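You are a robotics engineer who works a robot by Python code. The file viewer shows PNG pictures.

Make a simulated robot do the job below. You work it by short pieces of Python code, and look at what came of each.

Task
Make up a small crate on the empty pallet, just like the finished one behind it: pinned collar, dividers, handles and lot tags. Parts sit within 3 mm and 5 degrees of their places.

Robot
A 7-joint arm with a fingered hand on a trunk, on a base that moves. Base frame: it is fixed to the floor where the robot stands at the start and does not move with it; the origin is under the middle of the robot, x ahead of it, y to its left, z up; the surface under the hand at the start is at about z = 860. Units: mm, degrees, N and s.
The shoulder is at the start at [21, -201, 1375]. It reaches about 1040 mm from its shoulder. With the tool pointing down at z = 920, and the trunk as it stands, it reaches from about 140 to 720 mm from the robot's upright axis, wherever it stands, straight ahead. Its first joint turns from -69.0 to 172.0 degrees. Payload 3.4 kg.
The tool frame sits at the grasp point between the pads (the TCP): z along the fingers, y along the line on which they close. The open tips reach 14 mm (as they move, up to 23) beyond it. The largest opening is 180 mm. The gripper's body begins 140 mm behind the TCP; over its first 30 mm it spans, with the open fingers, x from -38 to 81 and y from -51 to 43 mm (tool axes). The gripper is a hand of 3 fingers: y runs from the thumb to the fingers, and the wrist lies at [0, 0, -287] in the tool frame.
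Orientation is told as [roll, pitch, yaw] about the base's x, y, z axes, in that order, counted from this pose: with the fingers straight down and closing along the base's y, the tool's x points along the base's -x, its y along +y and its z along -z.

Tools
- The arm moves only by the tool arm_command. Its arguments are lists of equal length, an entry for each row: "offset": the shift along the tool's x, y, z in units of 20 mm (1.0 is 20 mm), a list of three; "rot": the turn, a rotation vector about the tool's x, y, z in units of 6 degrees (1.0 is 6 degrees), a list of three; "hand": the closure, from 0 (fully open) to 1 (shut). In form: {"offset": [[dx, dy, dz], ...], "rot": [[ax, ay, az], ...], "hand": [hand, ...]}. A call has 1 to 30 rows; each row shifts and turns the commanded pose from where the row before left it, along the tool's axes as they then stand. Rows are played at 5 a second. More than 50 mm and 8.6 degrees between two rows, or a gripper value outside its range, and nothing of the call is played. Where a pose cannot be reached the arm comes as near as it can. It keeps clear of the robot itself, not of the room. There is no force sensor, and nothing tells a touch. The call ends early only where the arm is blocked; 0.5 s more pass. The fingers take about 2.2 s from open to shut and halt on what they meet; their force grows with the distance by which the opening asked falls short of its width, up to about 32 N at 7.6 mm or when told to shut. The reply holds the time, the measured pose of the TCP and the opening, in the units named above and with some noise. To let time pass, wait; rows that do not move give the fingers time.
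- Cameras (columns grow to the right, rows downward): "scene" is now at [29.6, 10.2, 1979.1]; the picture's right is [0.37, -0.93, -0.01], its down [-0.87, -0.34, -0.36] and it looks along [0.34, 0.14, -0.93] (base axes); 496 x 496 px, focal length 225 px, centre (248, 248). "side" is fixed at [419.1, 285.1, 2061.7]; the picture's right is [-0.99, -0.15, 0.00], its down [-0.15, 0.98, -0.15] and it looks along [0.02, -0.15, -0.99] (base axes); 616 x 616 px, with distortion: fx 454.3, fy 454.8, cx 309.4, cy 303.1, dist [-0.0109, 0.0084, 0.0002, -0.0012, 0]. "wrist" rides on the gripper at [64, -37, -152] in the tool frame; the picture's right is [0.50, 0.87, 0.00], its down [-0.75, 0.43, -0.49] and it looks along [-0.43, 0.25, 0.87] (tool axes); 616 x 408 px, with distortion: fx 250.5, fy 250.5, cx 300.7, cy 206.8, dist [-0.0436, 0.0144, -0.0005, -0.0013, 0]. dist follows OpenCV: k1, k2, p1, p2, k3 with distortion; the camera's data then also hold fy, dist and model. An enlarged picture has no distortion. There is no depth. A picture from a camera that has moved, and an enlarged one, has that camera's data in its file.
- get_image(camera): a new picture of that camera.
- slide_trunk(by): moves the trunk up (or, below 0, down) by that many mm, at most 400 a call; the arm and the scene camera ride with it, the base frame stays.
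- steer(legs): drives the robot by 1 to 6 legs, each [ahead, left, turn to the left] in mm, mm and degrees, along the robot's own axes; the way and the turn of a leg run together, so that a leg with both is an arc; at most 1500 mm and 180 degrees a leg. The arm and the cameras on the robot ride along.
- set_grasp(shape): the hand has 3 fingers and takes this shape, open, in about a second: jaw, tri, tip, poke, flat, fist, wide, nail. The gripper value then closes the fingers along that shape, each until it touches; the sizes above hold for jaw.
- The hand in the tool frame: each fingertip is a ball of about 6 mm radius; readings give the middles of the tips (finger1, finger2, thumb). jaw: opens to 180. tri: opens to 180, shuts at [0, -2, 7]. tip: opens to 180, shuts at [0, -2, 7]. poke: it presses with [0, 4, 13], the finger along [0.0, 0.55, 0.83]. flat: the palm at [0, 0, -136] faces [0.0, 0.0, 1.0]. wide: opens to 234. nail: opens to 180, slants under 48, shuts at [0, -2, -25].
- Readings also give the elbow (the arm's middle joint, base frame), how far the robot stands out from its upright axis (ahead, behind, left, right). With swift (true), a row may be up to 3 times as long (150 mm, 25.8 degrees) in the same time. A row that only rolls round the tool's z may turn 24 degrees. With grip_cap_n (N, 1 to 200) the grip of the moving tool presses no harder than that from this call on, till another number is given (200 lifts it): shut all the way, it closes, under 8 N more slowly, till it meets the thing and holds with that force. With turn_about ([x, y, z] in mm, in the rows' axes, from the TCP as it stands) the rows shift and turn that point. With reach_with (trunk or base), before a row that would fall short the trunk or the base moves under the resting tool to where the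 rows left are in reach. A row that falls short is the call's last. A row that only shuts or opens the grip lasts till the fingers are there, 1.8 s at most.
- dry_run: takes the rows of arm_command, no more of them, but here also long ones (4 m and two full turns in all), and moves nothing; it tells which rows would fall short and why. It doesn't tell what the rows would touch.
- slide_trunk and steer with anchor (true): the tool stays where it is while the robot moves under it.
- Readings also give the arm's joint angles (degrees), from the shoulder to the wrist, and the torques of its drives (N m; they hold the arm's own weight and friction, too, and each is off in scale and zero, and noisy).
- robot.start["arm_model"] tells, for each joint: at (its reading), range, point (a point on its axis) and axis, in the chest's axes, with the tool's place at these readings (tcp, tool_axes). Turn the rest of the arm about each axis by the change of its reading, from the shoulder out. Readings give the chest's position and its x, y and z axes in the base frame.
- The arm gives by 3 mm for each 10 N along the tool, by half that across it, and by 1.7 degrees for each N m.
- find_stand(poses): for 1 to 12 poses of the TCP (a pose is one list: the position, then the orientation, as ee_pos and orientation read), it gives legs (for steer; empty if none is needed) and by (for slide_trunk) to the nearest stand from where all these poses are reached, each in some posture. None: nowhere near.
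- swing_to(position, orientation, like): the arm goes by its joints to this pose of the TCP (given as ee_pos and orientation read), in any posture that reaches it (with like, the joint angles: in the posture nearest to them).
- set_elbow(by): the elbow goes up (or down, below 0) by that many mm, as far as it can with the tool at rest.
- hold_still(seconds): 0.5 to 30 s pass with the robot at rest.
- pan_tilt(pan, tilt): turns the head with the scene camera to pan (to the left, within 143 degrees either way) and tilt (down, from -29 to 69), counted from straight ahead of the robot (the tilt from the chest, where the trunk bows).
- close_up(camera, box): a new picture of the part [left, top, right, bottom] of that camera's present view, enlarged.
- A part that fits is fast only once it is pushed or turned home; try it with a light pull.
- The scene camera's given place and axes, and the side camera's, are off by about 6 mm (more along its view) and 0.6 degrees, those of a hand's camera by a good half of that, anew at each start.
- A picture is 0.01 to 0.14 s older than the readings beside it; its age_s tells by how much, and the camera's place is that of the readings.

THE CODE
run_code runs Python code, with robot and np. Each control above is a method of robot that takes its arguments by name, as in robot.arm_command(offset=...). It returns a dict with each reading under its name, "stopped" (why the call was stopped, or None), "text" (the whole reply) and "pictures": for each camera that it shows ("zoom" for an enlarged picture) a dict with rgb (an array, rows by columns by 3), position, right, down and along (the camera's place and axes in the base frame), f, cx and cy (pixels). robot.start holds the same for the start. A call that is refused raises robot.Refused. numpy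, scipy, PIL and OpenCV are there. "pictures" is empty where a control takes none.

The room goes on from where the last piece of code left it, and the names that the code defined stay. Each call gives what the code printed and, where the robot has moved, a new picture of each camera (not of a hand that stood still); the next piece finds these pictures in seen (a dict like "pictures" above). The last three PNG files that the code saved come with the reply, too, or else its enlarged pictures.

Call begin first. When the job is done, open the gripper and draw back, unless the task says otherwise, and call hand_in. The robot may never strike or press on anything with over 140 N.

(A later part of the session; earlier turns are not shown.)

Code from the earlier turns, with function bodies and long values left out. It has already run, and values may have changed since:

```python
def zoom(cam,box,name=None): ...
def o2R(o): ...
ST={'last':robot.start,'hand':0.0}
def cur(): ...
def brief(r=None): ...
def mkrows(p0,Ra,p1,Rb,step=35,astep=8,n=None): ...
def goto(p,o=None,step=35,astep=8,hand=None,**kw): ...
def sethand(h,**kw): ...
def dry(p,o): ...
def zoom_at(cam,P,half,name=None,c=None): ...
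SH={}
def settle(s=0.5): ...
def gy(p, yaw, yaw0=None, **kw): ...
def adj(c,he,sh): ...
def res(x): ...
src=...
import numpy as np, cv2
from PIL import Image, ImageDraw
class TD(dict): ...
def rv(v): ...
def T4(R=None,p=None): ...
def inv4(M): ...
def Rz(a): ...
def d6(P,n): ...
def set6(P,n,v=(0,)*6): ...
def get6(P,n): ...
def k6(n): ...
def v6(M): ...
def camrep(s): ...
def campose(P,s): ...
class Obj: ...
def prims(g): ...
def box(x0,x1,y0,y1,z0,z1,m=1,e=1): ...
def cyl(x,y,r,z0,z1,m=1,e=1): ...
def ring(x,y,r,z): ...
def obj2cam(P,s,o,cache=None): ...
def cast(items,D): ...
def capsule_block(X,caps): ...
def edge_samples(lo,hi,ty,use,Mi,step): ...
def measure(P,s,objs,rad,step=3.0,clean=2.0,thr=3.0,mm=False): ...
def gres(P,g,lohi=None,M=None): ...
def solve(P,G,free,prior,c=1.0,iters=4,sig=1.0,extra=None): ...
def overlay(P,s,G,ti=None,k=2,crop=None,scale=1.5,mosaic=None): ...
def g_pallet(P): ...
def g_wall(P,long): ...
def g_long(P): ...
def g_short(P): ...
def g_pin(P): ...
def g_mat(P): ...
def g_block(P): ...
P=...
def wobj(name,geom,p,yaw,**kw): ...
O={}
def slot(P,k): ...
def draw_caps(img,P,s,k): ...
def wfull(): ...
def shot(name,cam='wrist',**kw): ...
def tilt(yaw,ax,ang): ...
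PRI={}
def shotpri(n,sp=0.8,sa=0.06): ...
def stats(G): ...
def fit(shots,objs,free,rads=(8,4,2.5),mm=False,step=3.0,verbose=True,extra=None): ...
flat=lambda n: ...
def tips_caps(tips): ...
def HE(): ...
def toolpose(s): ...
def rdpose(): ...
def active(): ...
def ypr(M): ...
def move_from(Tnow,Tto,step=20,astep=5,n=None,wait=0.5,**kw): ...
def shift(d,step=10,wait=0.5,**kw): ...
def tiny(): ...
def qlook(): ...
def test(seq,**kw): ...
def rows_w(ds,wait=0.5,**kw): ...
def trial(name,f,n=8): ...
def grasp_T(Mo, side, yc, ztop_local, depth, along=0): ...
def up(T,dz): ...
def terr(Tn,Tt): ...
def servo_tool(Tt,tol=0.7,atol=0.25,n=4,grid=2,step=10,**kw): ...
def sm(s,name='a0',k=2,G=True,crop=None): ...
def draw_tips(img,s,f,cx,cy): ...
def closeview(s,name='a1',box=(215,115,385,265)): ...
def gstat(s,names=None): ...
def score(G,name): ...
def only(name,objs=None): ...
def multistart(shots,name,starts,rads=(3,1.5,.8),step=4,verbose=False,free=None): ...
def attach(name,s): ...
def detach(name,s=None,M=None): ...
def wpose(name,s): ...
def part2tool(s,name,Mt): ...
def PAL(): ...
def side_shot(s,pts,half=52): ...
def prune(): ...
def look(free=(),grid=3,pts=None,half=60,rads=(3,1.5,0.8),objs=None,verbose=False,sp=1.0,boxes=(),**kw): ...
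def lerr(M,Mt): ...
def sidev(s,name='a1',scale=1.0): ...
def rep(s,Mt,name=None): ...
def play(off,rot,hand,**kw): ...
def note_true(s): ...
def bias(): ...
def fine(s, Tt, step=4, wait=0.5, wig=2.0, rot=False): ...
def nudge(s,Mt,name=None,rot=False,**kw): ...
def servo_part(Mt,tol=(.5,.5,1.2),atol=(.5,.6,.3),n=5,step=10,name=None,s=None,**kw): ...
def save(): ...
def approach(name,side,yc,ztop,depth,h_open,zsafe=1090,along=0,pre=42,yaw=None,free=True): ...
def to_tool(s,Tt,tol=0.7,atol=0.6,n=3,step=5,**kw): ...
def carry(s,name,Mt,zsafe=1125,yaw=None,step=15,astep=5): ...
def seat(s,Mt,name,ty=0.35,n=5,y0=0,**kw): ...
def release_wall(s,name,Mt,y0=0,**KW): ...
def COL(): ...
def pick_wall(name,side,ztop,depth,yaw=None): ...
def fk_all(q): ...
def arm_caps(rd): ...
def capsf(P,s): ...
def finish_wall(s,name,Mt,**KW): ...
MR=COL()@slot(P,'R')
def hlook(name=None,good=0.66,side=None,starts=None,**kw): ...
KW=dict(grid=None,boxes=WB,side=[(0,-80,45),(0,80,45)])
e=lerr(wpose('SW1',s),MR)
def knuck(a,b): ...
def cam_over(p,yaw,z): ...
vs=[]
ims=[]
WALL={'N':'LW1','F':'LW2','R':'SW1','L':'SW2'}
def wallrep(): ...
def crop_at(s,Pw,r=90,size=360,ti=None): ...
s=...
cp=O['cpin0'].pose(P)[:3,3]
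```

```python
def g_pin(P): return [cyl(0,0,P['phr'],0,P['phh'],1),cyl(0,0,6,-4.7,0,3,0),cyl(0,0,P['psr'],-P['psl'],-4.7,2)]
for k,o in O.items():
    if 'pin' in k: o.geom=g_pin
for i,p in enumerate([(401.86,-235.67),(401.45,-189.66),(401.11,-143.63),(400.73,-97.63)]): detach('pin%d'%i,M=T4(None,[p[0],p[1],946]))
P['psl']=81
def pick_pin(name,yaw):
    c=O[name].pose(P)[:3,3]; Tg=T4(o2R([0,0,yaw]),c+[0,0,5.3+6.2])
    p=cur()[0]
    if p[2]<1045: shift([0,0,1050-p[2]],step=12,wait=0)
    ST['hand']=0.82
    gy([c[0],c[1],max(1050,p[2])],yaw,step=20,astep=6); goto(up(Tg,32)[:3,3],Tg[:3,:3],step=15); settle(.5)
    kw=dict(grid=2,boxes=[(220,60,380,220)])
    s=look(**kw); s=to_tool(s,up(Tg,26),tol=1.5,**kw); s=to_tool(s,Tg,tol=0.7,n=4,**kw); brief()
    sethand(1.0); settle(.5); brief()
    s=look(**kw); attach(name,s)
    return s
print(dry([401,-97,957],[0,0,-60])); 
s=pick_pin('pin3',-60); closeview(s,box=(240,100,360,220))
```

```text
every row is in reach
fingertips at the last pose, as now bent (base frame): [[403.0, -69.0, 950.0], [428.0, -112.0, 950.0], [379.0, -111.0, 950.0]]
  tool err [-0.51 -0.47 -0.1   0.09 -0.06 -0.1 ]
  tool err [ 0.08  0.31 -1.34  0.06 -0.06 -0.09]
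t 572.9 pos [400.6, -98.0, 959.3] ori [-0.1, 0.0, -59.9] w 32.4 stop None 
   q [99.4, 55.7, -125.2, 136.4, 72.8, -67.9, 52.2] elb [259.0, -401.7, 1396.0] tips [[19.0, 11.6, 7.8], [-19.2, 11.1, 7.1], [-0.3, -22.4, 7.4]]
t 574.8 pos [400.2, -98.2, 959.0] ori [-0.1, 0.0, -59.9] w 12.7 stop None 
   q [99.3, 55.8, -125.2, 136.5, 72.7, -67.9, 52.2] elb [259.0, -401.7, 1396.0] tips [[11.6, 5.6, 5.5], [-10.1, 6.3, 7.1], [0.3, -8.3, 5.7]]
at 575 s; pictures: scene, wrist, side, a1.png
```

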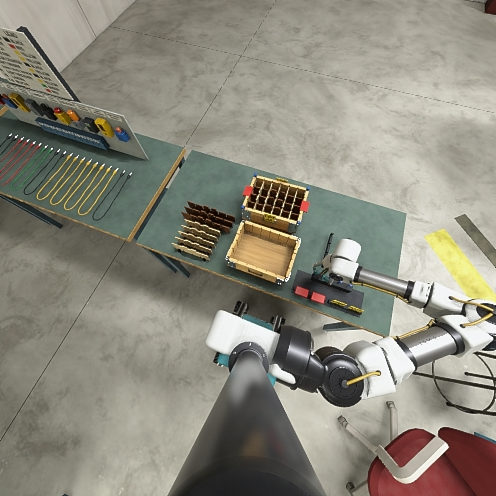

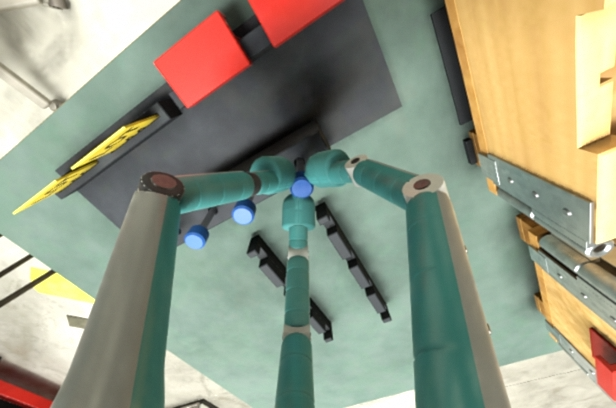

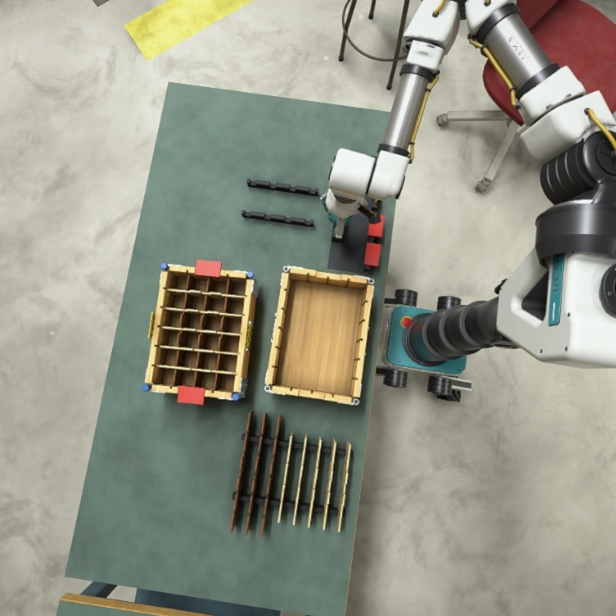

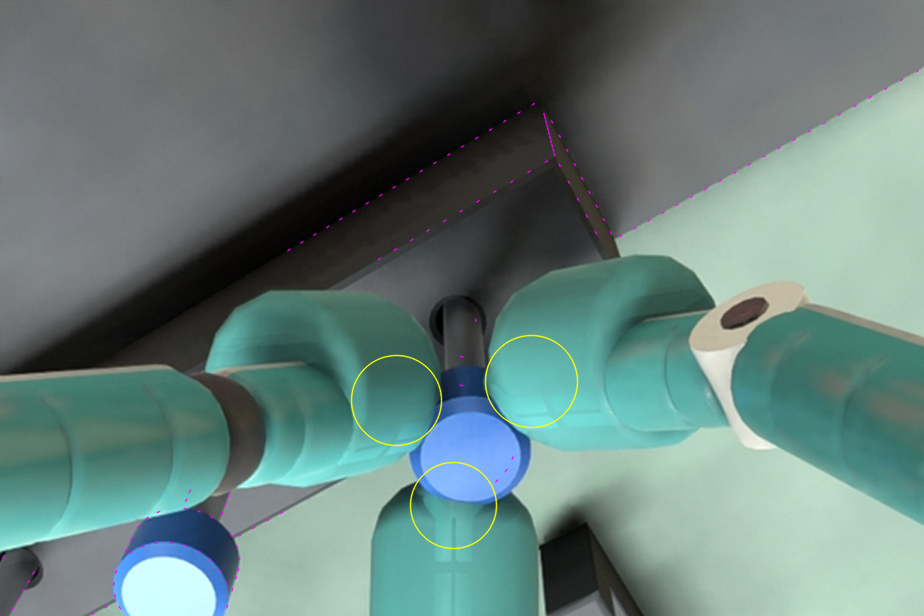

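```python
shift([0,0,60],step=6,wait=0); shift([0,0,95],step=12); brief()
s=look(grid=2,boxes=[(248,110,352,200)],objs=[o for o in active() if o.name!='pin3'])
tp=toolpose(s)
a=cv2.resize(s['pics'][-1]['rgb'],None,fx=1.5,fy=1.5,interpolation=cv2.INTER_CUBIC); Image.fromarray(a).save('a0.png')
z1=zoom_at('scene',(tp@[0,0,50,1])[:3],42); z2=zoom_at('side',(tp@[0,0,50,1])[:3],52)
Image.fromarray(np.concatenate([cv2.resize(z1['rgb'],(616,616)),z2['rgb']],1)).save('a1.png')
```

```text
t 580.0 pos [401.3, -98.4, 1113.6] ori [-0.1, 0.0, -59.9] w 12.6 stop None 
   q [116.9, 58.9, -113.7, 139.9, 98.4, -79.9, 47.1] elb [225.5, -410.0, 1460.9] tips [[10.1, 6.2, 5.8], [-10.1, 7.0, 5.7], [-0.1, -7.1, 5.5]]
at 580 s; pictures: scene, wrist, side, a0.png, a1.png
```

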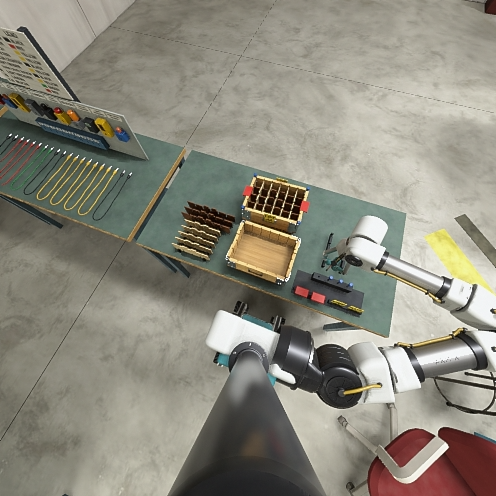

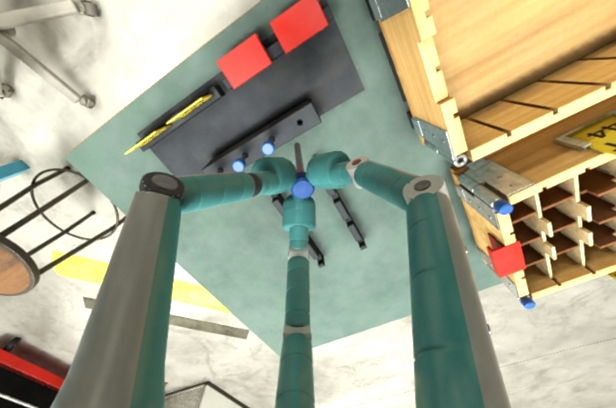

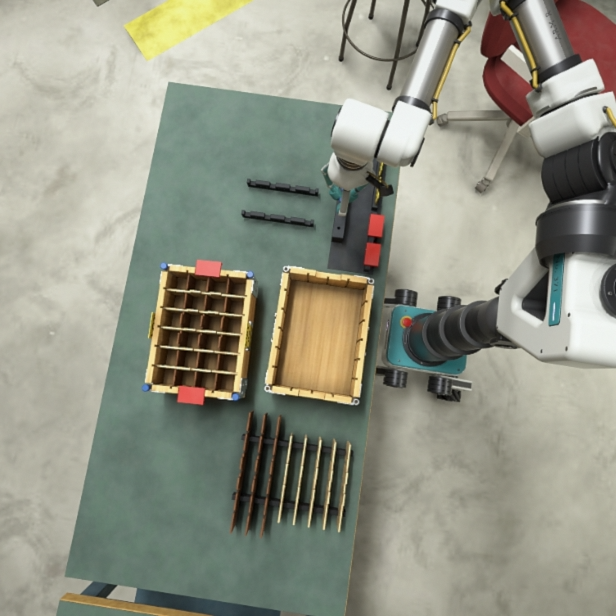

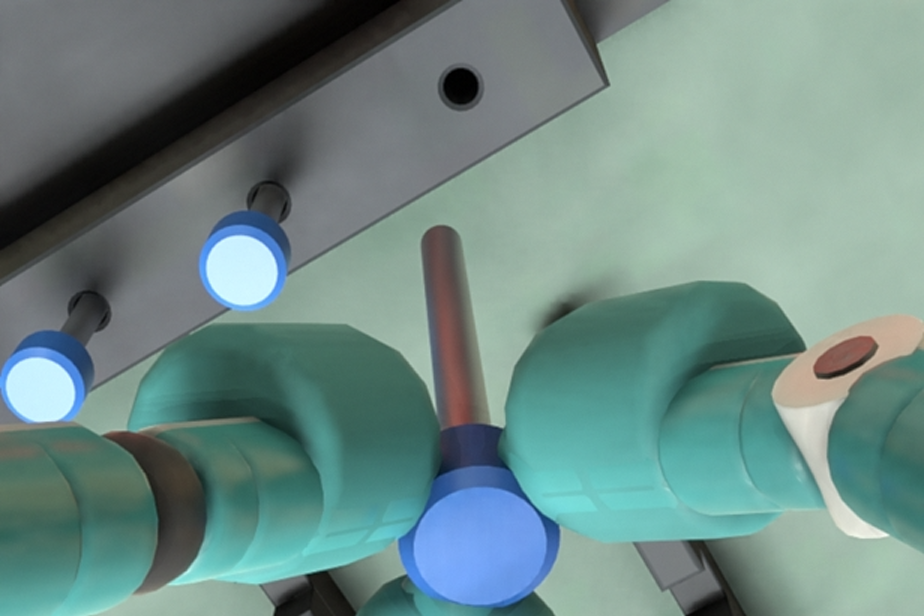

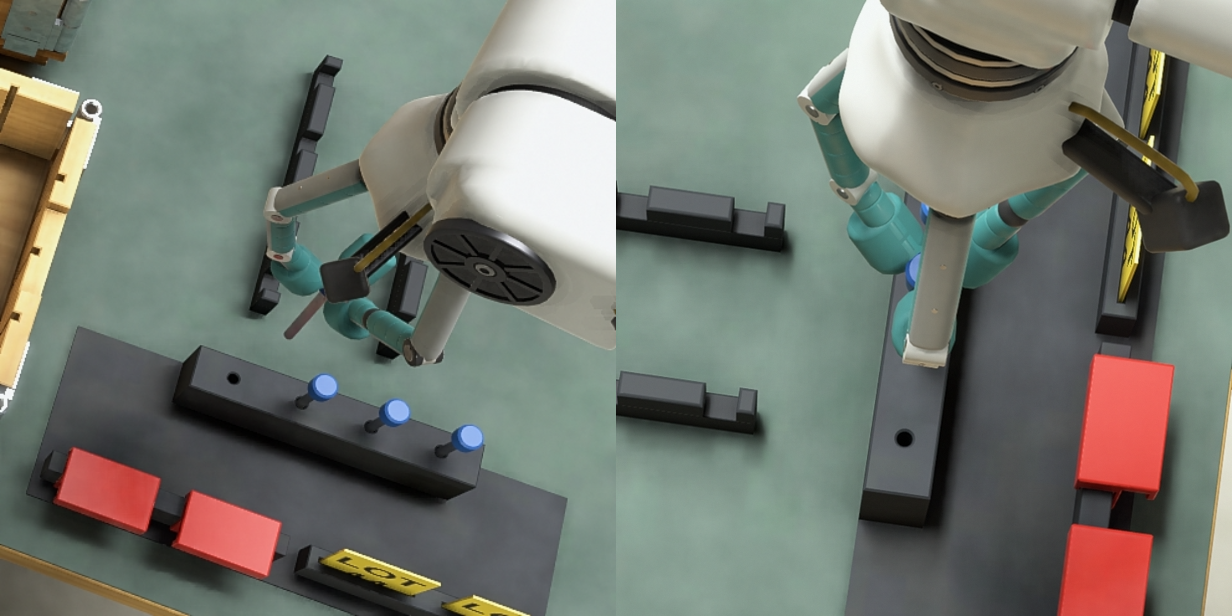

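```python
src=src.replace("k=k[~capsule_block(X[k],caps)]","k=k[~capsule_block(X[k],caps if not getattr(o.geom,'nomask',False) else [])]")
open('vis.py','w').write(src)
exec(src[src.index('PO=0.5'):src.index('def gres')])
def g_pinh(P): return [cyl(0,0,P['phr'],0,P['phh']-.01,1,0),ring(0,0,P['phr'],P['phh']),ring(0,0,P['ptr'],P['pth']),cyl(0,0,P['psr'],-30,0,2,0),cyl(0,0,P['psr'],-P['psl'],-30,2)]
g_pinh.nomask=True
P.update(ptr=6.5,pth=11.5,psr=3.0,phr=8.0,phh=10.0)
O['pin3'].geom=g_pinh
gy([401,-98,1113],0); settle(.5)
PB=[(248,120,352,210)]
s=look(grid=2,boxes=PB,objs=[o for o in active() if o.name!='pin3'])
s['side']=side_shot(s,[(toolpose(s)@[0,0,60,1])[:3]])
for k in ['a','b','c']: PRI['pin3.'+k]=(0,5)
PST=[(x,y,0,a,b,0) for x,y in[(0,0)] for a in(-2,0,2) for b in(-2,0,2)]
fr5=lambda n:[n+'.'+k for k in 'xyzab']
print(multistart([s['name']],'pin3',PST,rads=(3,1.5,.7,.4),step=1.5,free=fr5('pin3')),get6(P,'pin3'))
G,sd=fit([s['name'],s['side']['name']],only('pin3'),fr5('pin3')+['psl','ptr'],rads=(2.5,1.5,.7),mm=True,step=1.2)
print(get6(P,'pin3'),P['psl'],P['ptr'],sd); s['G']=G
Image.fromarray(np.concatenate([overlay(P,s,G,ti=4,scale=1.5)[:,200:750],overlay(P,s['side'],G,ti=0,scale=2)[308:924,308:924]],1)).save('a0.png')
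```

```text
0.8197227130193707 [ 2.42  0.89  0.04 -1.49  3.22  0.  ]
{'L158': (201, 0.19), 'L158s': (140, 0.48)}
[ 2.25  0.96  0.51 -1.54  3.1   0.  ] 81.31382718675567 6.5087704211481565 {'pin3.x': np.float64(0.0866143967946145), 'pin3.y': np.float64(0.07297442869084335), 'pin3.z': np.float64(0.2405774162814397), 'pin3.a': np.float64(0.08320108013573177), 'pin3.b': np.float64(0.12655005655103058), 'psl': np.float64(0.6687733418023679), 'ptr': np.float64(0.06474291193296042)}
at 583 s; pictures: scene, wrist, side, a0.png
```

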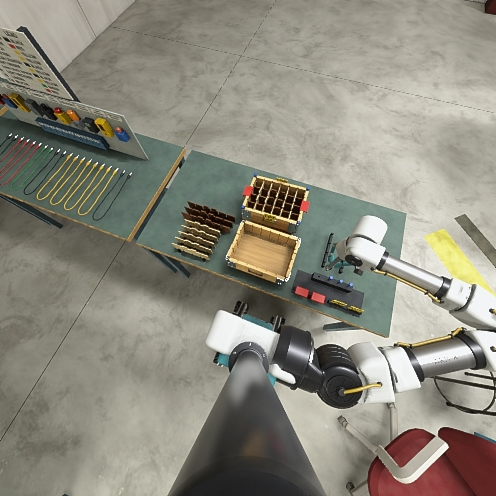

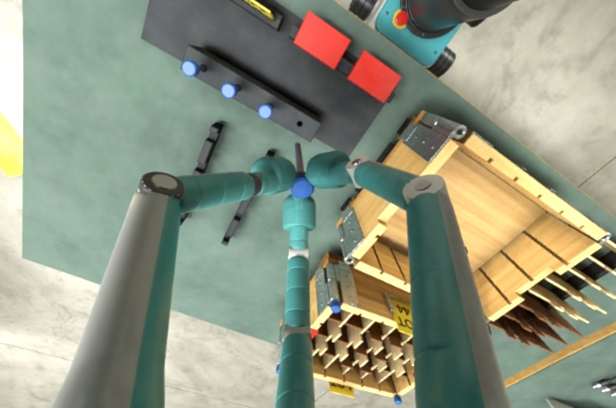

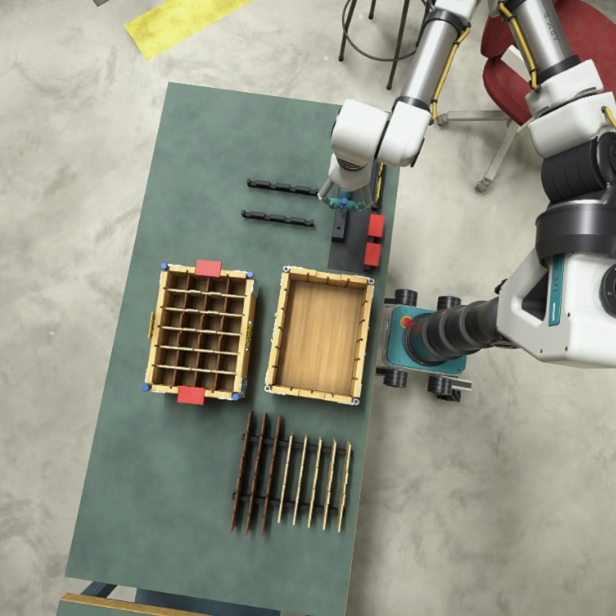

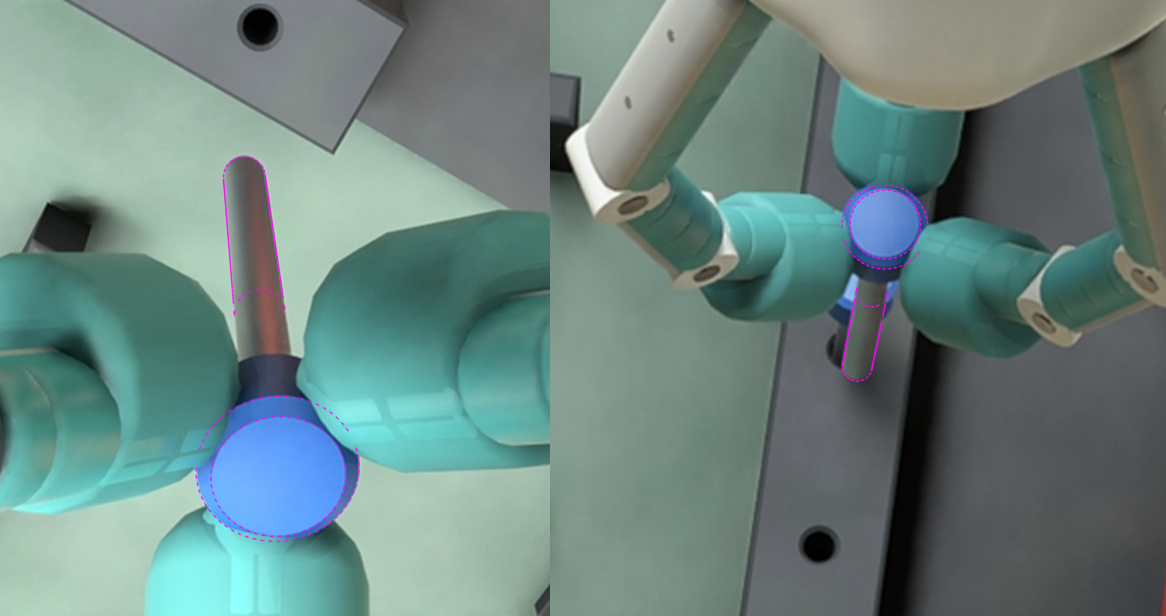

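```python
P['psl']=81.3
def hole(i):
    lw,sl,sw,ss=[('LW1',-1,'SW1',1),('LW2',1,'SW1',-1),('LW2',-1,'SW2',1),('LW1',1,'SW2',-1)][i]
    a=(O[lw].pose(P)@[P['kx'],sl*144,43,1])[:3]; b=(O[sw].pose(P)@[P['kx'],ss*104,85,1])[:3]
    return np.r_[(0.35*a+0.65*b)[:2],PAL()[2,3]+86]
def plook(name,wide=False,boxes=PB,**kw):
    o=O[name]; ob=[q if q.name!=name else Obj(name,o.geom,o.pose,o.held,False) for q in active()]
    s=look(objs=ob,grid=2,boxes=boxes,**kw); b=get6(P,name)
    for k in 'xyzab': PRI[name+'.'+k]=(P[name+'.'+k],0.7 if k=='z' and not wide else 4)
    sc=multistart([s['name']],name,[(0,)*6],rads=(2,1,.5),step=1.5,free=fr5(name))
    if sc<0.68 or wide:
        set6(P,name,b); sc=multistart([s['name']],name,PST+[(0,0,z,0,0,0) for z in(-3,3)],rads=(3,1.5,.7,.4),step=1.5,free=fr5(name))
    s['G']=measure(P,s,active(),.6,step=1.5,mm=True); s['sc']=sc
    return s
def pin_state(s,name,h):
    M=wpose(name,s); tip=(M@[0,0,-P['psl'],1])[:3]; ax=M[:3,2]
    return tip-h,np.degrees(ax[:2]),M
def prep(s,name,h):
    t,a,M=pin_state(s,name,h); print('  tip',t,'lean',a,'head',M[:3,3]-h,'sc %.2f'%s['sc'],'inhand',get6(P,name)[:5],'tq',ST['last']['joint torques'][:3]); return t,a
def pin_target(s,name,h,dz,rot=True):
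    t,a,M=pin_state(s,name,h); ax=M[:3,2]; v=np.cross(ax,[0,0,1]); R=rv(np.degrees(v)) if rot else np.eye(3)
    Mt=T4(R@M[:3,:3],h+[0,0,dz]+R@ax*P['psl'])
    return Mt@inv4(M)@toolpose(s)
def pview(s,name='a0'): Image.fromarray(overlay(P,s,s['G'],ti=len(s['pics'])-1,scale=1.5)[:,150:800]).save(name+'.png')
def pin_over(name,i,yaw):
    h=hole(i); p=cur()[0]
    gy([h[0],h[1],1118],yaw,step=15,astep=6); settle(.5)
    s=plook(name,wide=True); prep(s,name,h)
    move_from(toolpose(s),pin_target(s,name,h,12),step=6); s=plook(name); prep(s,name,h)
    for k in range(6):
        t,a,_=pin_state(s,name,h)
        if np.abs(t[:2]).max()<0.5 and t[2]<5.5 and np.abs(a).max()<0.7: break
        ro=np.abs(a).max()>0.5
        fine(s,pin_target(s,name,h,3.5,rot=ro),rot=ro); s=plook(name); prep(s,name,h)
    return s,h
print(dry(np.r_[hole(0)[:2],1118],[0,0,15]))
s,h=pin_over('pin3',0,15); brief(); pview(s)
```

```text
would fall short: row 4, 6, 8 (row 4: joint 3, 4 at its end (1 is at the shoulder); short by 10.0 mm and 1.0 degrees; another posture of the arm reaches the last pose; with reach_with the robot looks for a place from which the rows are in reach)
fingertips at the last pose, as now bent (base frame): [[295.0, 52.0, 1110.0], [314.0, 57.0, 1111.0], [308.0, 41.0, 1112.0]]
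NOTE ['out of reach, approached as far as the arm can: row 5 (row 5: joint 3, 4 at its end (1 is at the shoulder); short by 8.0 mm and 1.0 degrees)']
Traceback (most recent call last):
  File "code62", line 28, in pin_over
    gy([h[0],h[1],1118],yaw,step=15,astep=6); settle(.5)
    ~~^^^^^^^^^^^^^^^^^^^^^^^^^^^^^^^^^^^^^^
  File "code14", line 8, in gy
    r=goto(p0+(np.array(p)-p0)*i/n,[0,0,y0+(yaw-y0)*i/n],**kw)
  File "code6", line 32, in goto
    return play(off,rot,[ST['hand']]*len(off),**kw)
  File "code39", line 14, in play
    raise RuntimeError('move ended early')
RuntimeError: move ended early
at 584 s; pictures: scene, wrist, side
```

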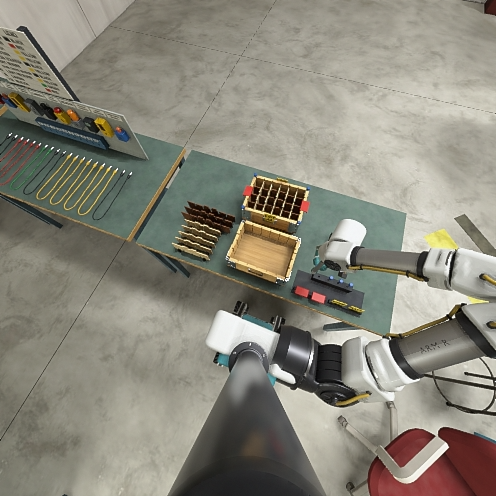

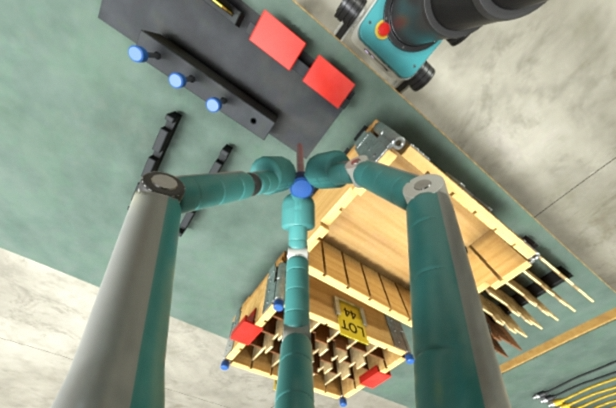

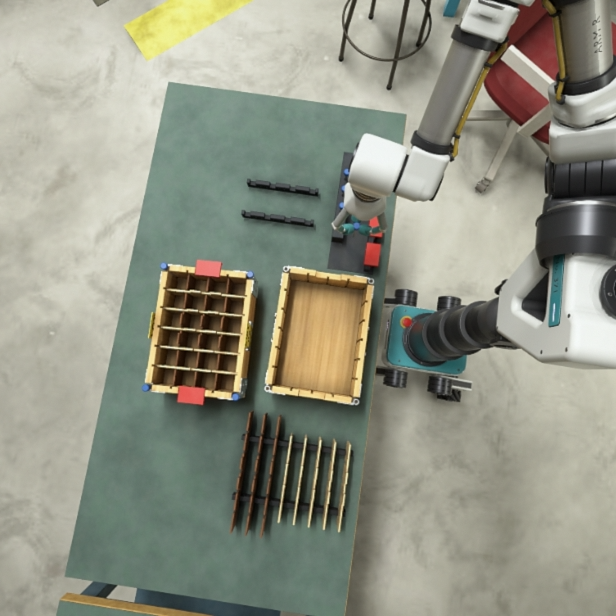

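```python
brief()
def check(p0,Ra,p1,Rb):
    off,rot=mkrows(p0,Ra,np.array(p1,float),Rb,n=12)
    t=robot.dry_run(offset=off,rot=rot,hand=[ST['hand']]*12)['text']
    if not t.startswith('every row'): raise RuntimeError(t)
def goto(p,o=None,step=20,astep=6,hand=None,**kw):
    p0,Ra=cur(); Rb=Ra if o is None else (o2R(o) if np.ndim(o)==1 else o)
    if hand is not None: ST['hand']=hand
    check(p0,Ra,p,Rb)
    off,rot=mkrows(p0,Ra,np.array(p,float),Rb,step,astep)
    return play(off,rot,[ST['hand']]*len(off),**kw)
ST['yaw']=5
gy([450,0,1118],30); brief()
s,h=pin_over('pin3',1,105); brief(); pview(s)
```

```text
t 584.5 pos [365.8, -43.7, 1118.0] ori [-0.1, 0.2, 5.5] w 12.7 stop None 
   q [149.2, 29.0, -146.4, 144.2, 113.8, -43.9, -17.0] elb [222.6, -267.8, 1654.0] tips [[10.1, 6.6, 5.5], [-10.8, 5.7, 6.9], [-0.7, -8.2, 5.5]]
t 586.0 pos [450.6, 2.8, 1114.5] ori [0.1, 0.1, 30.3] w 12.8 stop None 
   q [127.1, 34.2, -125.6, 128.5, 107.5, -62.9, -40.1] elb [296.6, -293.7, 1559.0] tips [[10.1, 6.6, 5.5], [-10.8, 5.7, 6.9], [-0.7, -8.2, 5.5]]
  tip [-2.31 -1.31 32.76] lean [0.88 0.08] head [ -1.06  -1.19 114.05] sc 0.84 inhand [ 2.15  0.95  0.24  0.2  -0.62] tq [22.18, 0.38, 8.46]
  tip [-0.19 -0.42 12.23] lean [-0.1   0.02] head [-0.33 -0.39 93.53] sc 0.82 inhand [ 2.08  0.9   0.25  0.16 -0.58] tq [21.66, 0.4, 8.44]
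  tip [ 0.13 -0.67  3.81] lean [-0.09  0.04] head [-0.   -0.61 85.11] sc 0.82 inhand [ 2.07  0.9   0.28  0.17 -0.6 ] tq [22.05, 0.0, 8.4]
  tip [0.27 0.25 3.57] lean [-0.15  0.06] head [ 0.05  0.34 84.87] sc 0.83 inhand [ 2.1   0.96  0.3   0.18 -0.52] tq [21.96, 0.39, 8.51]
t 594.7 pos [516.5, 52.0, 1089.1] ori [-0.6, 0.2, 104.7] w 11.7 stop None 
   q [114.2, 27.9, -117.1, 114.9, 103.0, -67.9, -115.4] elb [347.8, -251.3, 1501.9] tips [[10.1, 6.6, 5.5], [-10.8, 5.7, 6.9], [-0.7, -8.2, 5.5]]
at 595 s; pictures: scene, wrist, side, a0.png
```

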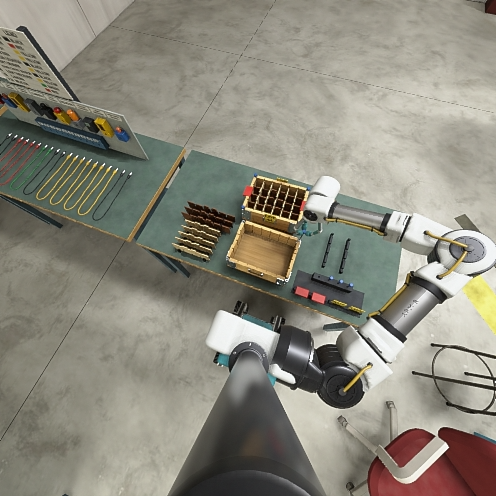

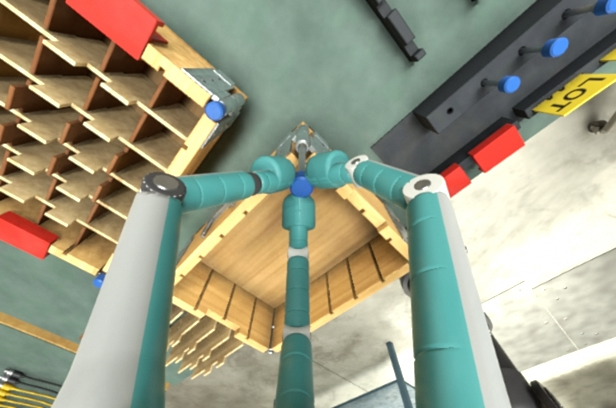

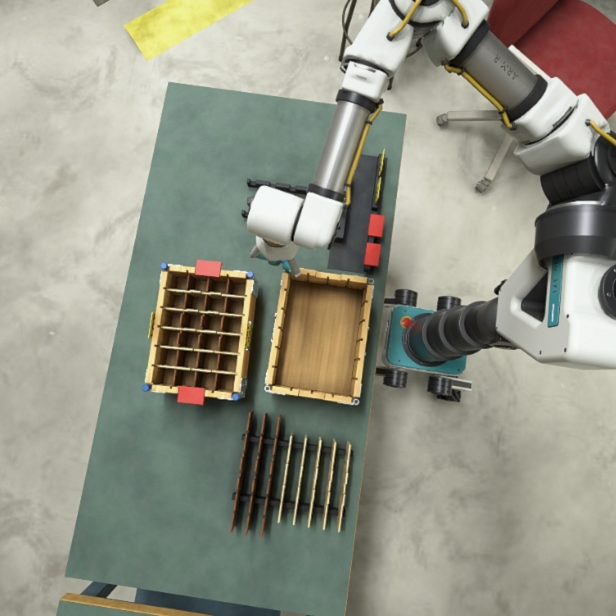

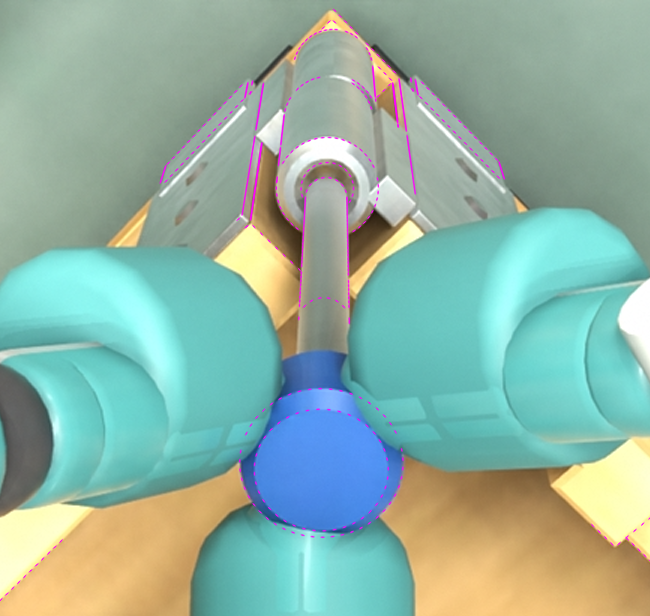

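```python
def g_pinl(P): return [cyl(0,0,P['phr'],0,P['phh']-.01,1,0),ring(0,0,P['phr'],P['phh']),ring(0,0,P['ptr'],P['pth']),cyl(0,0,P['psr'],-P['psl'],0,2,0)]
g_pinl.nomask=True
def headlook(name):
    o=O[name]; ob=[q if q.name!=name else Obj(name,o.geom,o.pose,o.held,False) for q in active()]
    s=look(objs=ob,grid=2,boxes=PB)
    for k in 'xyzab': PRI[name+'.'+k]=(P[name+'.'+k],{'z':1.5,'a':1,'b':1}.get(k,1.5))
    s['sc']=multistart([s['name']],name,[(0,)*6],rads=(1.5,.8,.5),step=1.5,free=fr5(name)); s['G']=measure(P,s,active(),.6,step=1.5,mm=True)
    return s
def pin_feed(s,name,h,stages=(70,48,36,14)):
    for hz in stages:
        M=wpose(name,s); Tt=toolpose(s).copy(); d=h+[0,0,hz]-M[:3,3]
        if hz==stages[0]: d[:2]=-pin_state(s,name,h)[0][:2]
        Tt[:3,3]+=d
        fine(s,Tt,step=3); s=headlook(name); prep(s,name,h)
        hd=wpose(name,s)[:3,3]-h
        if hd[2]>hz+3 or np.abs(hd[:2]).max()>2.5: print('not going in'); return s,False
    return s,True
s,ok=pin_feed(s,'pin3',h,stages=(70,)); pview(s,'a0')
if ok:
    O['pin3'].geom=g_pinl
    s,ok=pin_feed(s,'pin3',h,stages=(69.9,48,36,14)[1:]) if False else (s,ok)
print(ok)
```

```text
tip [  0.7   -0.96 -12.04] lean [-0.62  0.3 ] head [-0.18 -0.53 69.25] sc 0.81 inhand [ 1.99  1.06  0.51  0.29 -0.03] tq [22.3, -0.17, 8.39]
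True
at 597 s; pictures: scene, wrist, side, a0.png
```

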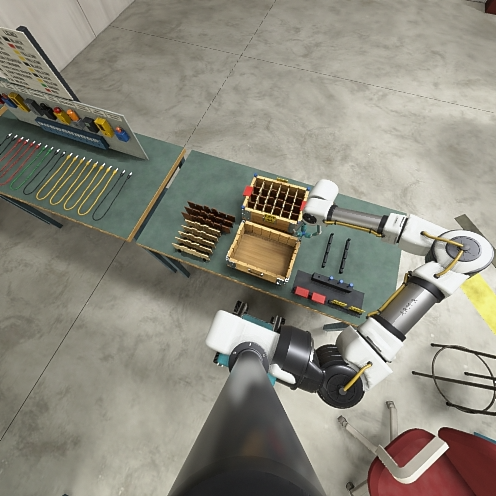

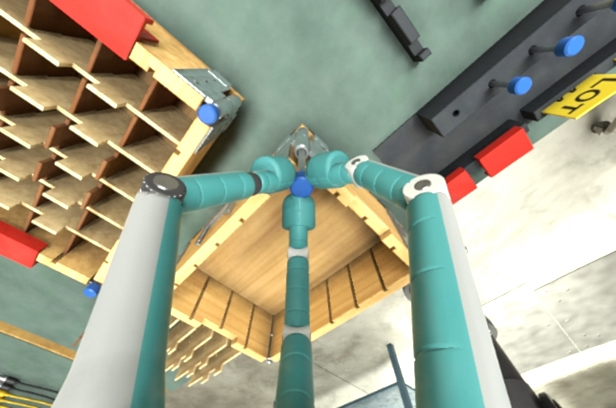

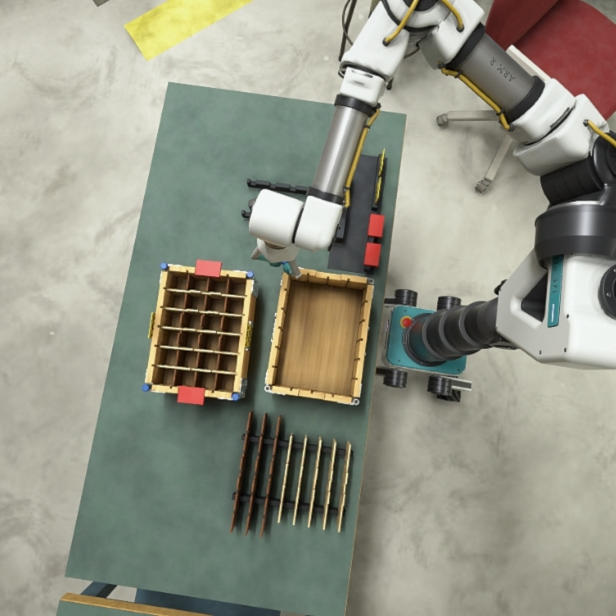

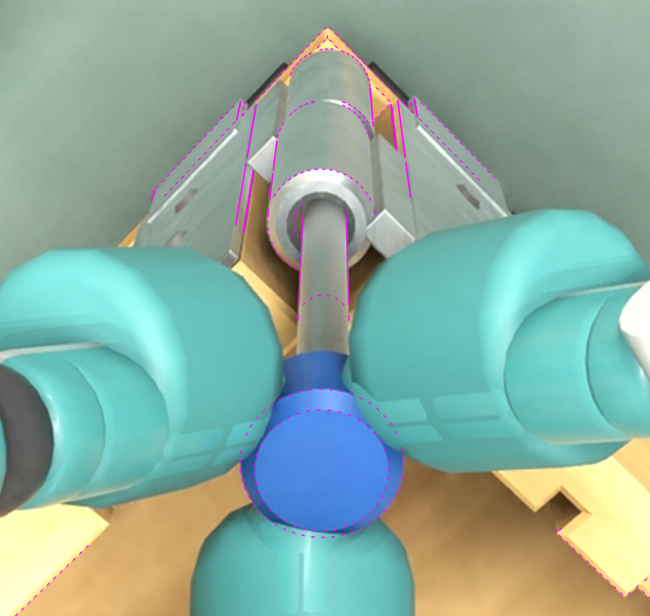

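```python
def pin_feed(s,name,h,stages=(70,48,34,14)):
    for hz in stages:
        M=wpose(name,s); Tt=toolpose(s).copy(); d=h+[0,0,hz]-M[:3,3]
        if hz>=70: d[:2]=-pin_state(s,name,h)[0][:2]
        Tt[:3,3]+=d
        fine(s,Tt,step=3); s=headlook(name); prep(s,name,h); O[name].geom=g_pinl
        hd=wpose(name,s)[:3,3]-h
        if hd[2]>hz+3 or np.abs(hd[:2]).max()>2.5: print('not going in'); return s,False
    return s,True
def pin_drop(s,name,h):
    sethand(0.8); settle(.8); detach(name,M=T4(None,h+[0,0,4.7])); O[name].geom=g_pinl
    shift([0,0,25],step=8)
    s=look(objs=[q if q.name!=name else Obj(name,g_pinl,O[name].pose,False,False) for q in active()],grid=2,boxes=PB)
    for k in 'xyz': PRI[name+'.'+k]=(0,5)
    sc=multistart([s['name']],name,[(0,0,z,0,0,0) for z in(0,4,8)],rads=(2,1,.5),step=1.5,free=[name+'.'+k for k in 'xyz'])
    print('seat offset',get6(P,name)[:3],sc); s['G']=measure(P,s,active(),.6,step=1.5,mm=True); O[name].geom=g_pin; save()
    return s
s,ok=pin_feed(s,'pin3',h,stages=(48,34,14)); pview(s,'a0')
if ok: s=pin_drop(s,'pin3',h); pview(s,'a1')
```

```text
tip [  0.81  -1.28 -33.67] lean [-0.54  0.31] head [ 0.04 -0.85 47.63] sc 0.79 inhand [ 1.98  1.07  0.53  0.31 -0.08] tq [22.23, 0.25, 8.34]
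  tip [  1.11  -0.68 -47.1 ] lean [-0.39  0.32] head [ 0.56 -0.23 34.2 ] sc 0.76 inhand [ 2.05  1.05  0.59  0.35 -0.23] tq [22.25, 0.55, 8.33]
  tip [  0.06  -0.17 -66.5 ] lean [-0.42  0.28] head [-0.54  0.24 14.8 ] sc 0.78 inhand [ 2.27  1.17  0.55  0.29 -0.19] tq [22.31, 0.63, 8.24]
seat offset [-0.25  0.86 -0.09] 0.9400209831719794
at 608 s; pictures: scene, wrist, side, a0.png, a1.png
```

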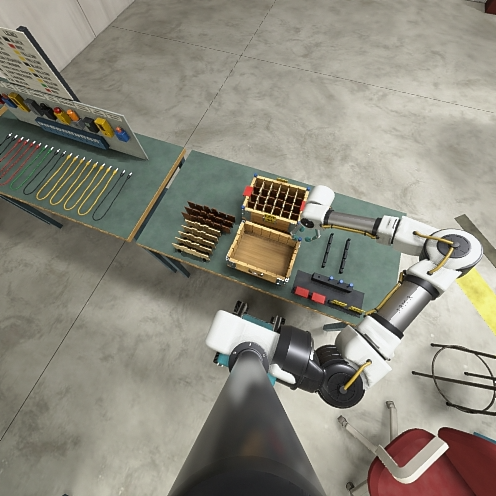

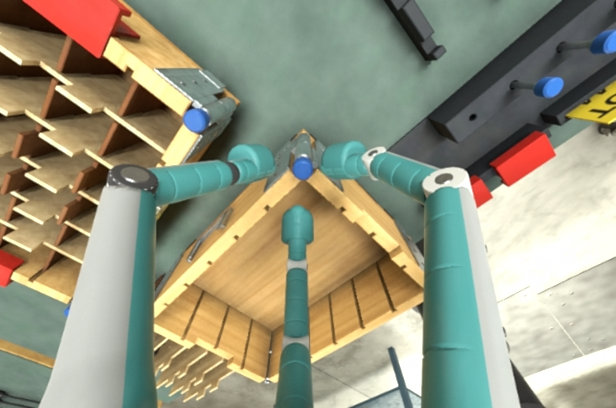

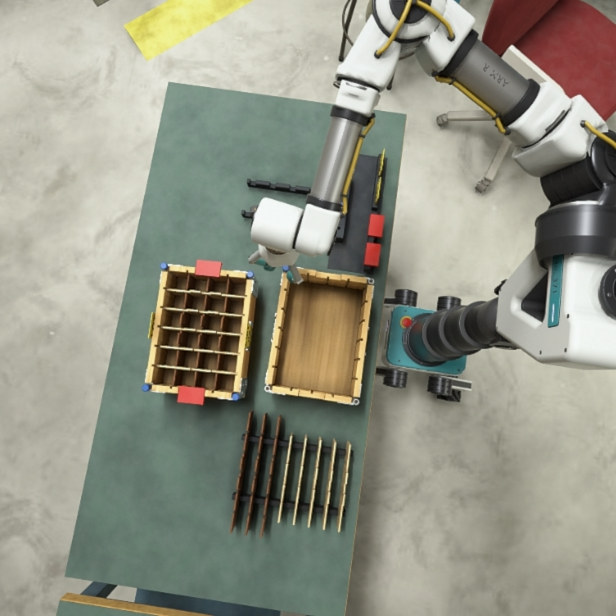

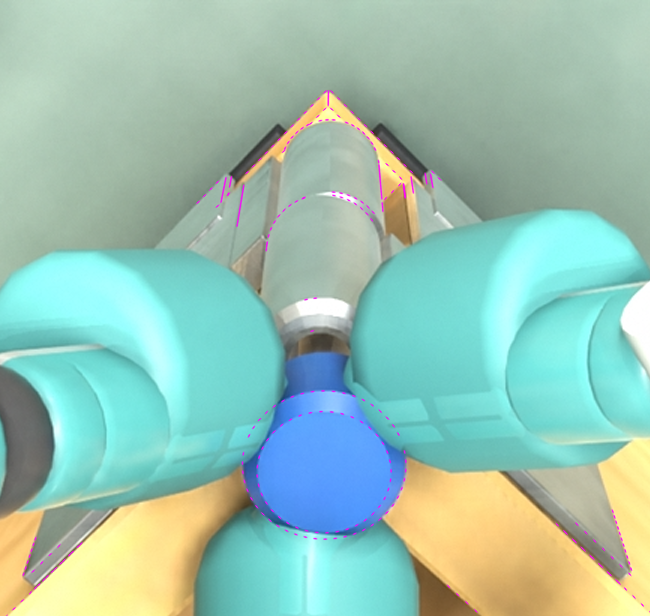

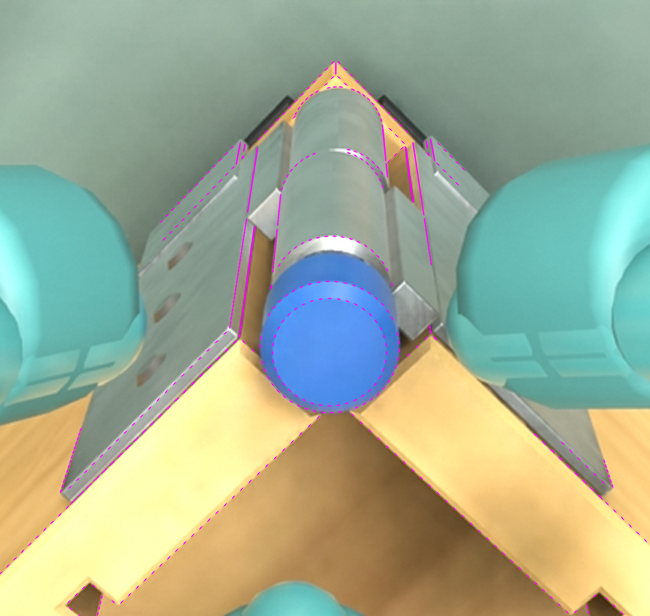

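```python
def wall_keys():
    ks=[]
    for w in WALL.values():
        for k,sg in(('x',.4),('y',.4),('b',.3),('c',.1)): PRI[w+'.'+k]=(P[w+'.'+k],sg); ks.append(w+'.'+k)
    return ks
def do_pin(name,i,yaw,pyaw=-60):
    p=cur()[0]
    if p[2]<1060: shift([0,0,1065-p[2]],step=12,wait=0)
    if p[1]>0: gy([460,0,1065],pyaw)
    s=pick_pin(name,pyaw); O[name].geom=g_pinh
    shift([0,0,60],step=6,wait=0); shift([0,0,98],step=12,wait=0)
    gy([450,0,1118],(pyaw+yaw)/2)
    h=hole(i); gy([h[0],h[1],1118],yaw,step=15,astep=6); settle(.5)
    s=plook(name,wide=True); prep(s,name,h)
    if s['sc']<.6: pview(s); return s,h,False
    fit([s['name']],[o for o in active() if o.name!=name],k6('S'+s['name'])+wall_keys(),rads=(1.2,.7),mm=True,verbose=False)
    print('hole moved',hole(i)-h); h=hole(i)
    move_from(toolpose(s),pin_target(s,name,h,12),step=6); s=plook(name); prep(s,name,h)
    good=False
    for k in range(7):
        t,a,_=pin_state(s,name,h)
        if np.abs(t[:2]).max()<0.6 and t[2]<5.5 and np.abs(a).max()<0.8 and s['sc']>.6: good=True; break
        ro=np.abs(a).max()>0.55
        fine(s,pin_target(s,name,h,3.5,rot=ro),rot=ro); s=plook(name); prep(s,name,h)
    pview(s,'a0')
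    if not good: return s,h,False
    s,ok=pin_feed(s,name,h)
    if ok: s=pin_drop(s,name,h)
    pview(s,'a1'); return s,h,ok
s,h,ok=do_pin('pin2',2,-135); print(ok); brief()
```

```text
tool err [-0.43  0.14  0.8   0.01  0.23 -0.01]
  tool err [ 0.    0.17  1.26 -0.01  0.23 -0.02]
t 622.8 pos [401.3, -143.1, 955.3] ori [0.2, 0.0, -60.0] w 32.5 stop None 
   q [97.8, 63.4, -123.7, 136.0, 72.1, -69.4, 44.7] elb [219.3, -430.7, 1380.0] tips [[18.9, 10.8, 6.9], [-18.7, 11.0, 7.3], [0.1, -21.7, 7.4]]
t 624.9 pos [401.2, -149.4, 954.0] ori [0.3, 0.1, -60.3] w 0.0 stop None 
   q [97.9, 63.2, -123.6, 136.0, 72.1, -69.5, 45.1] elb [219.4, -428.9, 1379.2] tips [[-18.4, -25.0, -11.5], [34.5, -5.6, -15.0], [0.3, 18.2, -6.7]]
  tip [-1.3  -5.1  34.49] lean [-0.48  0.66] head [ -1.99  -4.15 115.78] sc 0.29 inhand [ 0.56  1.05  0.47  0.04 -1.32] tq [22.7, 4.2, 8.09]
False
t 640.5 pos [514.8, 336.8, 1121.3] ori [-0.4, 0.0, -134.8] w 0.0 stop None 
   q [107.1, -9.5, -103.6, 79.5, 110.0, -77.3, 129.4] elb [383.5, -1.2, 1474.1] tips [[2.1, -12.0, 3.4], [15.5, 1.4, 1.4], [0.2, 5.3, 3.9]]
at 644 s; pictures: scene, wrist, side, a0.png
```

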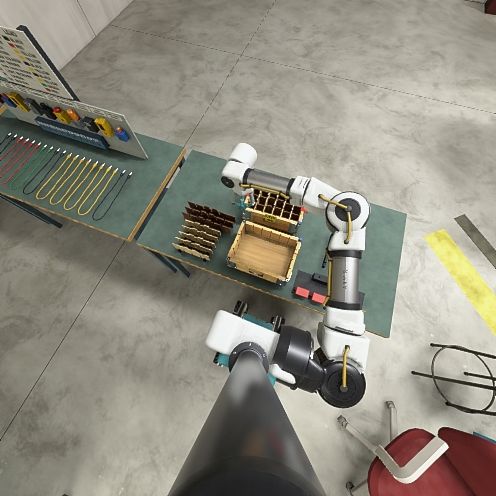

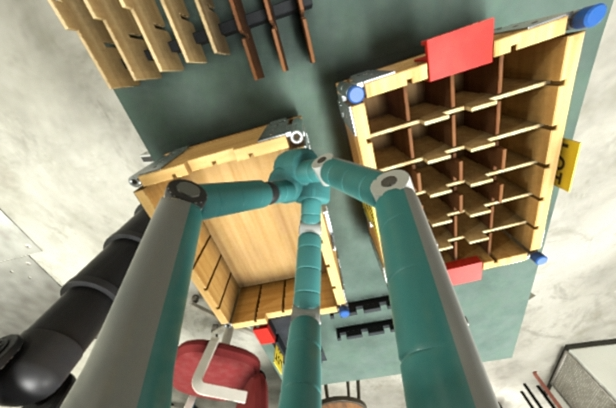

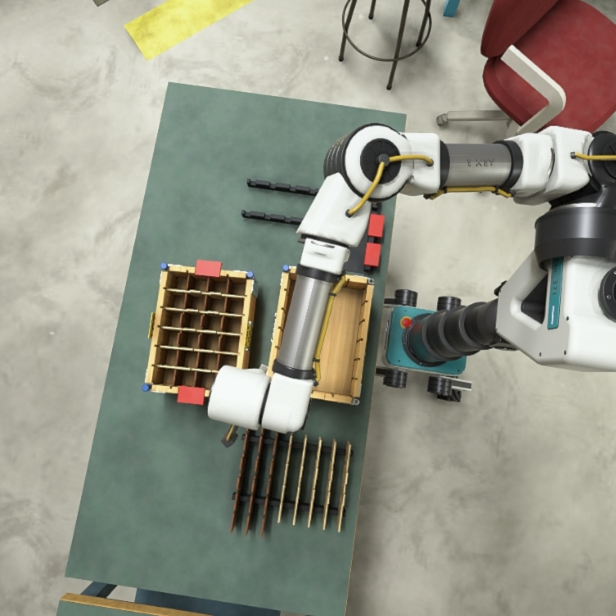

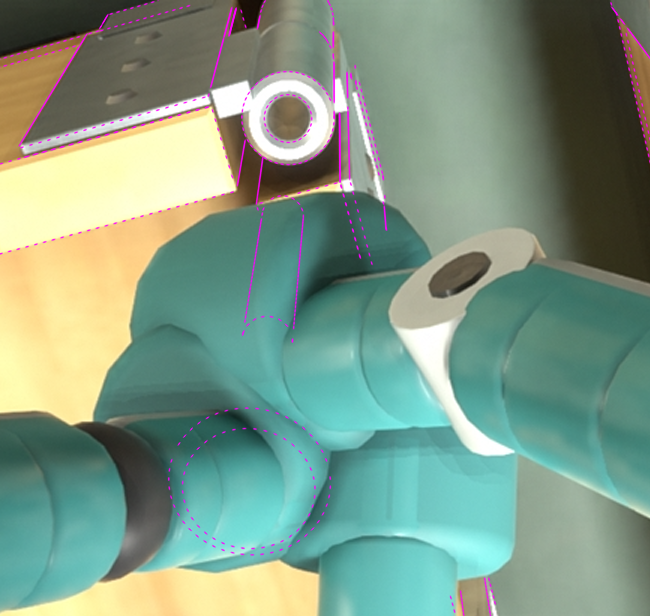

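```python
sethand(0.7); gy([460,0,1118],-60); gy([470,-130,1060],-150); settle(.5); brief()
z1=zoom_at('scene',[380,-150,900],42); z2=zoom('wrist',[150,90,450,330])
Image.fromarray(z1['rgb']).save('a0.png'); Image.fromarray(z2['rgb']).save('a1.png')
```

```text
t 655.3 pos [468.6, -127.6, 1058.5] ori [-0.1, -0.2, -150.2] w 54.5 stop None 
   q [107.7, 57.0, -115.5, 127.4, 91.3, -76.1, 127.9] elb [247.6, -403.3, 1434.8] tips [[29.0, 16.7, 6.9], [-28.3, 16.8, 7.5], [0.1, -32.6, 6.4]]
at 655 s; pictures: scene, wrist, side, a0.png, a1.png
```

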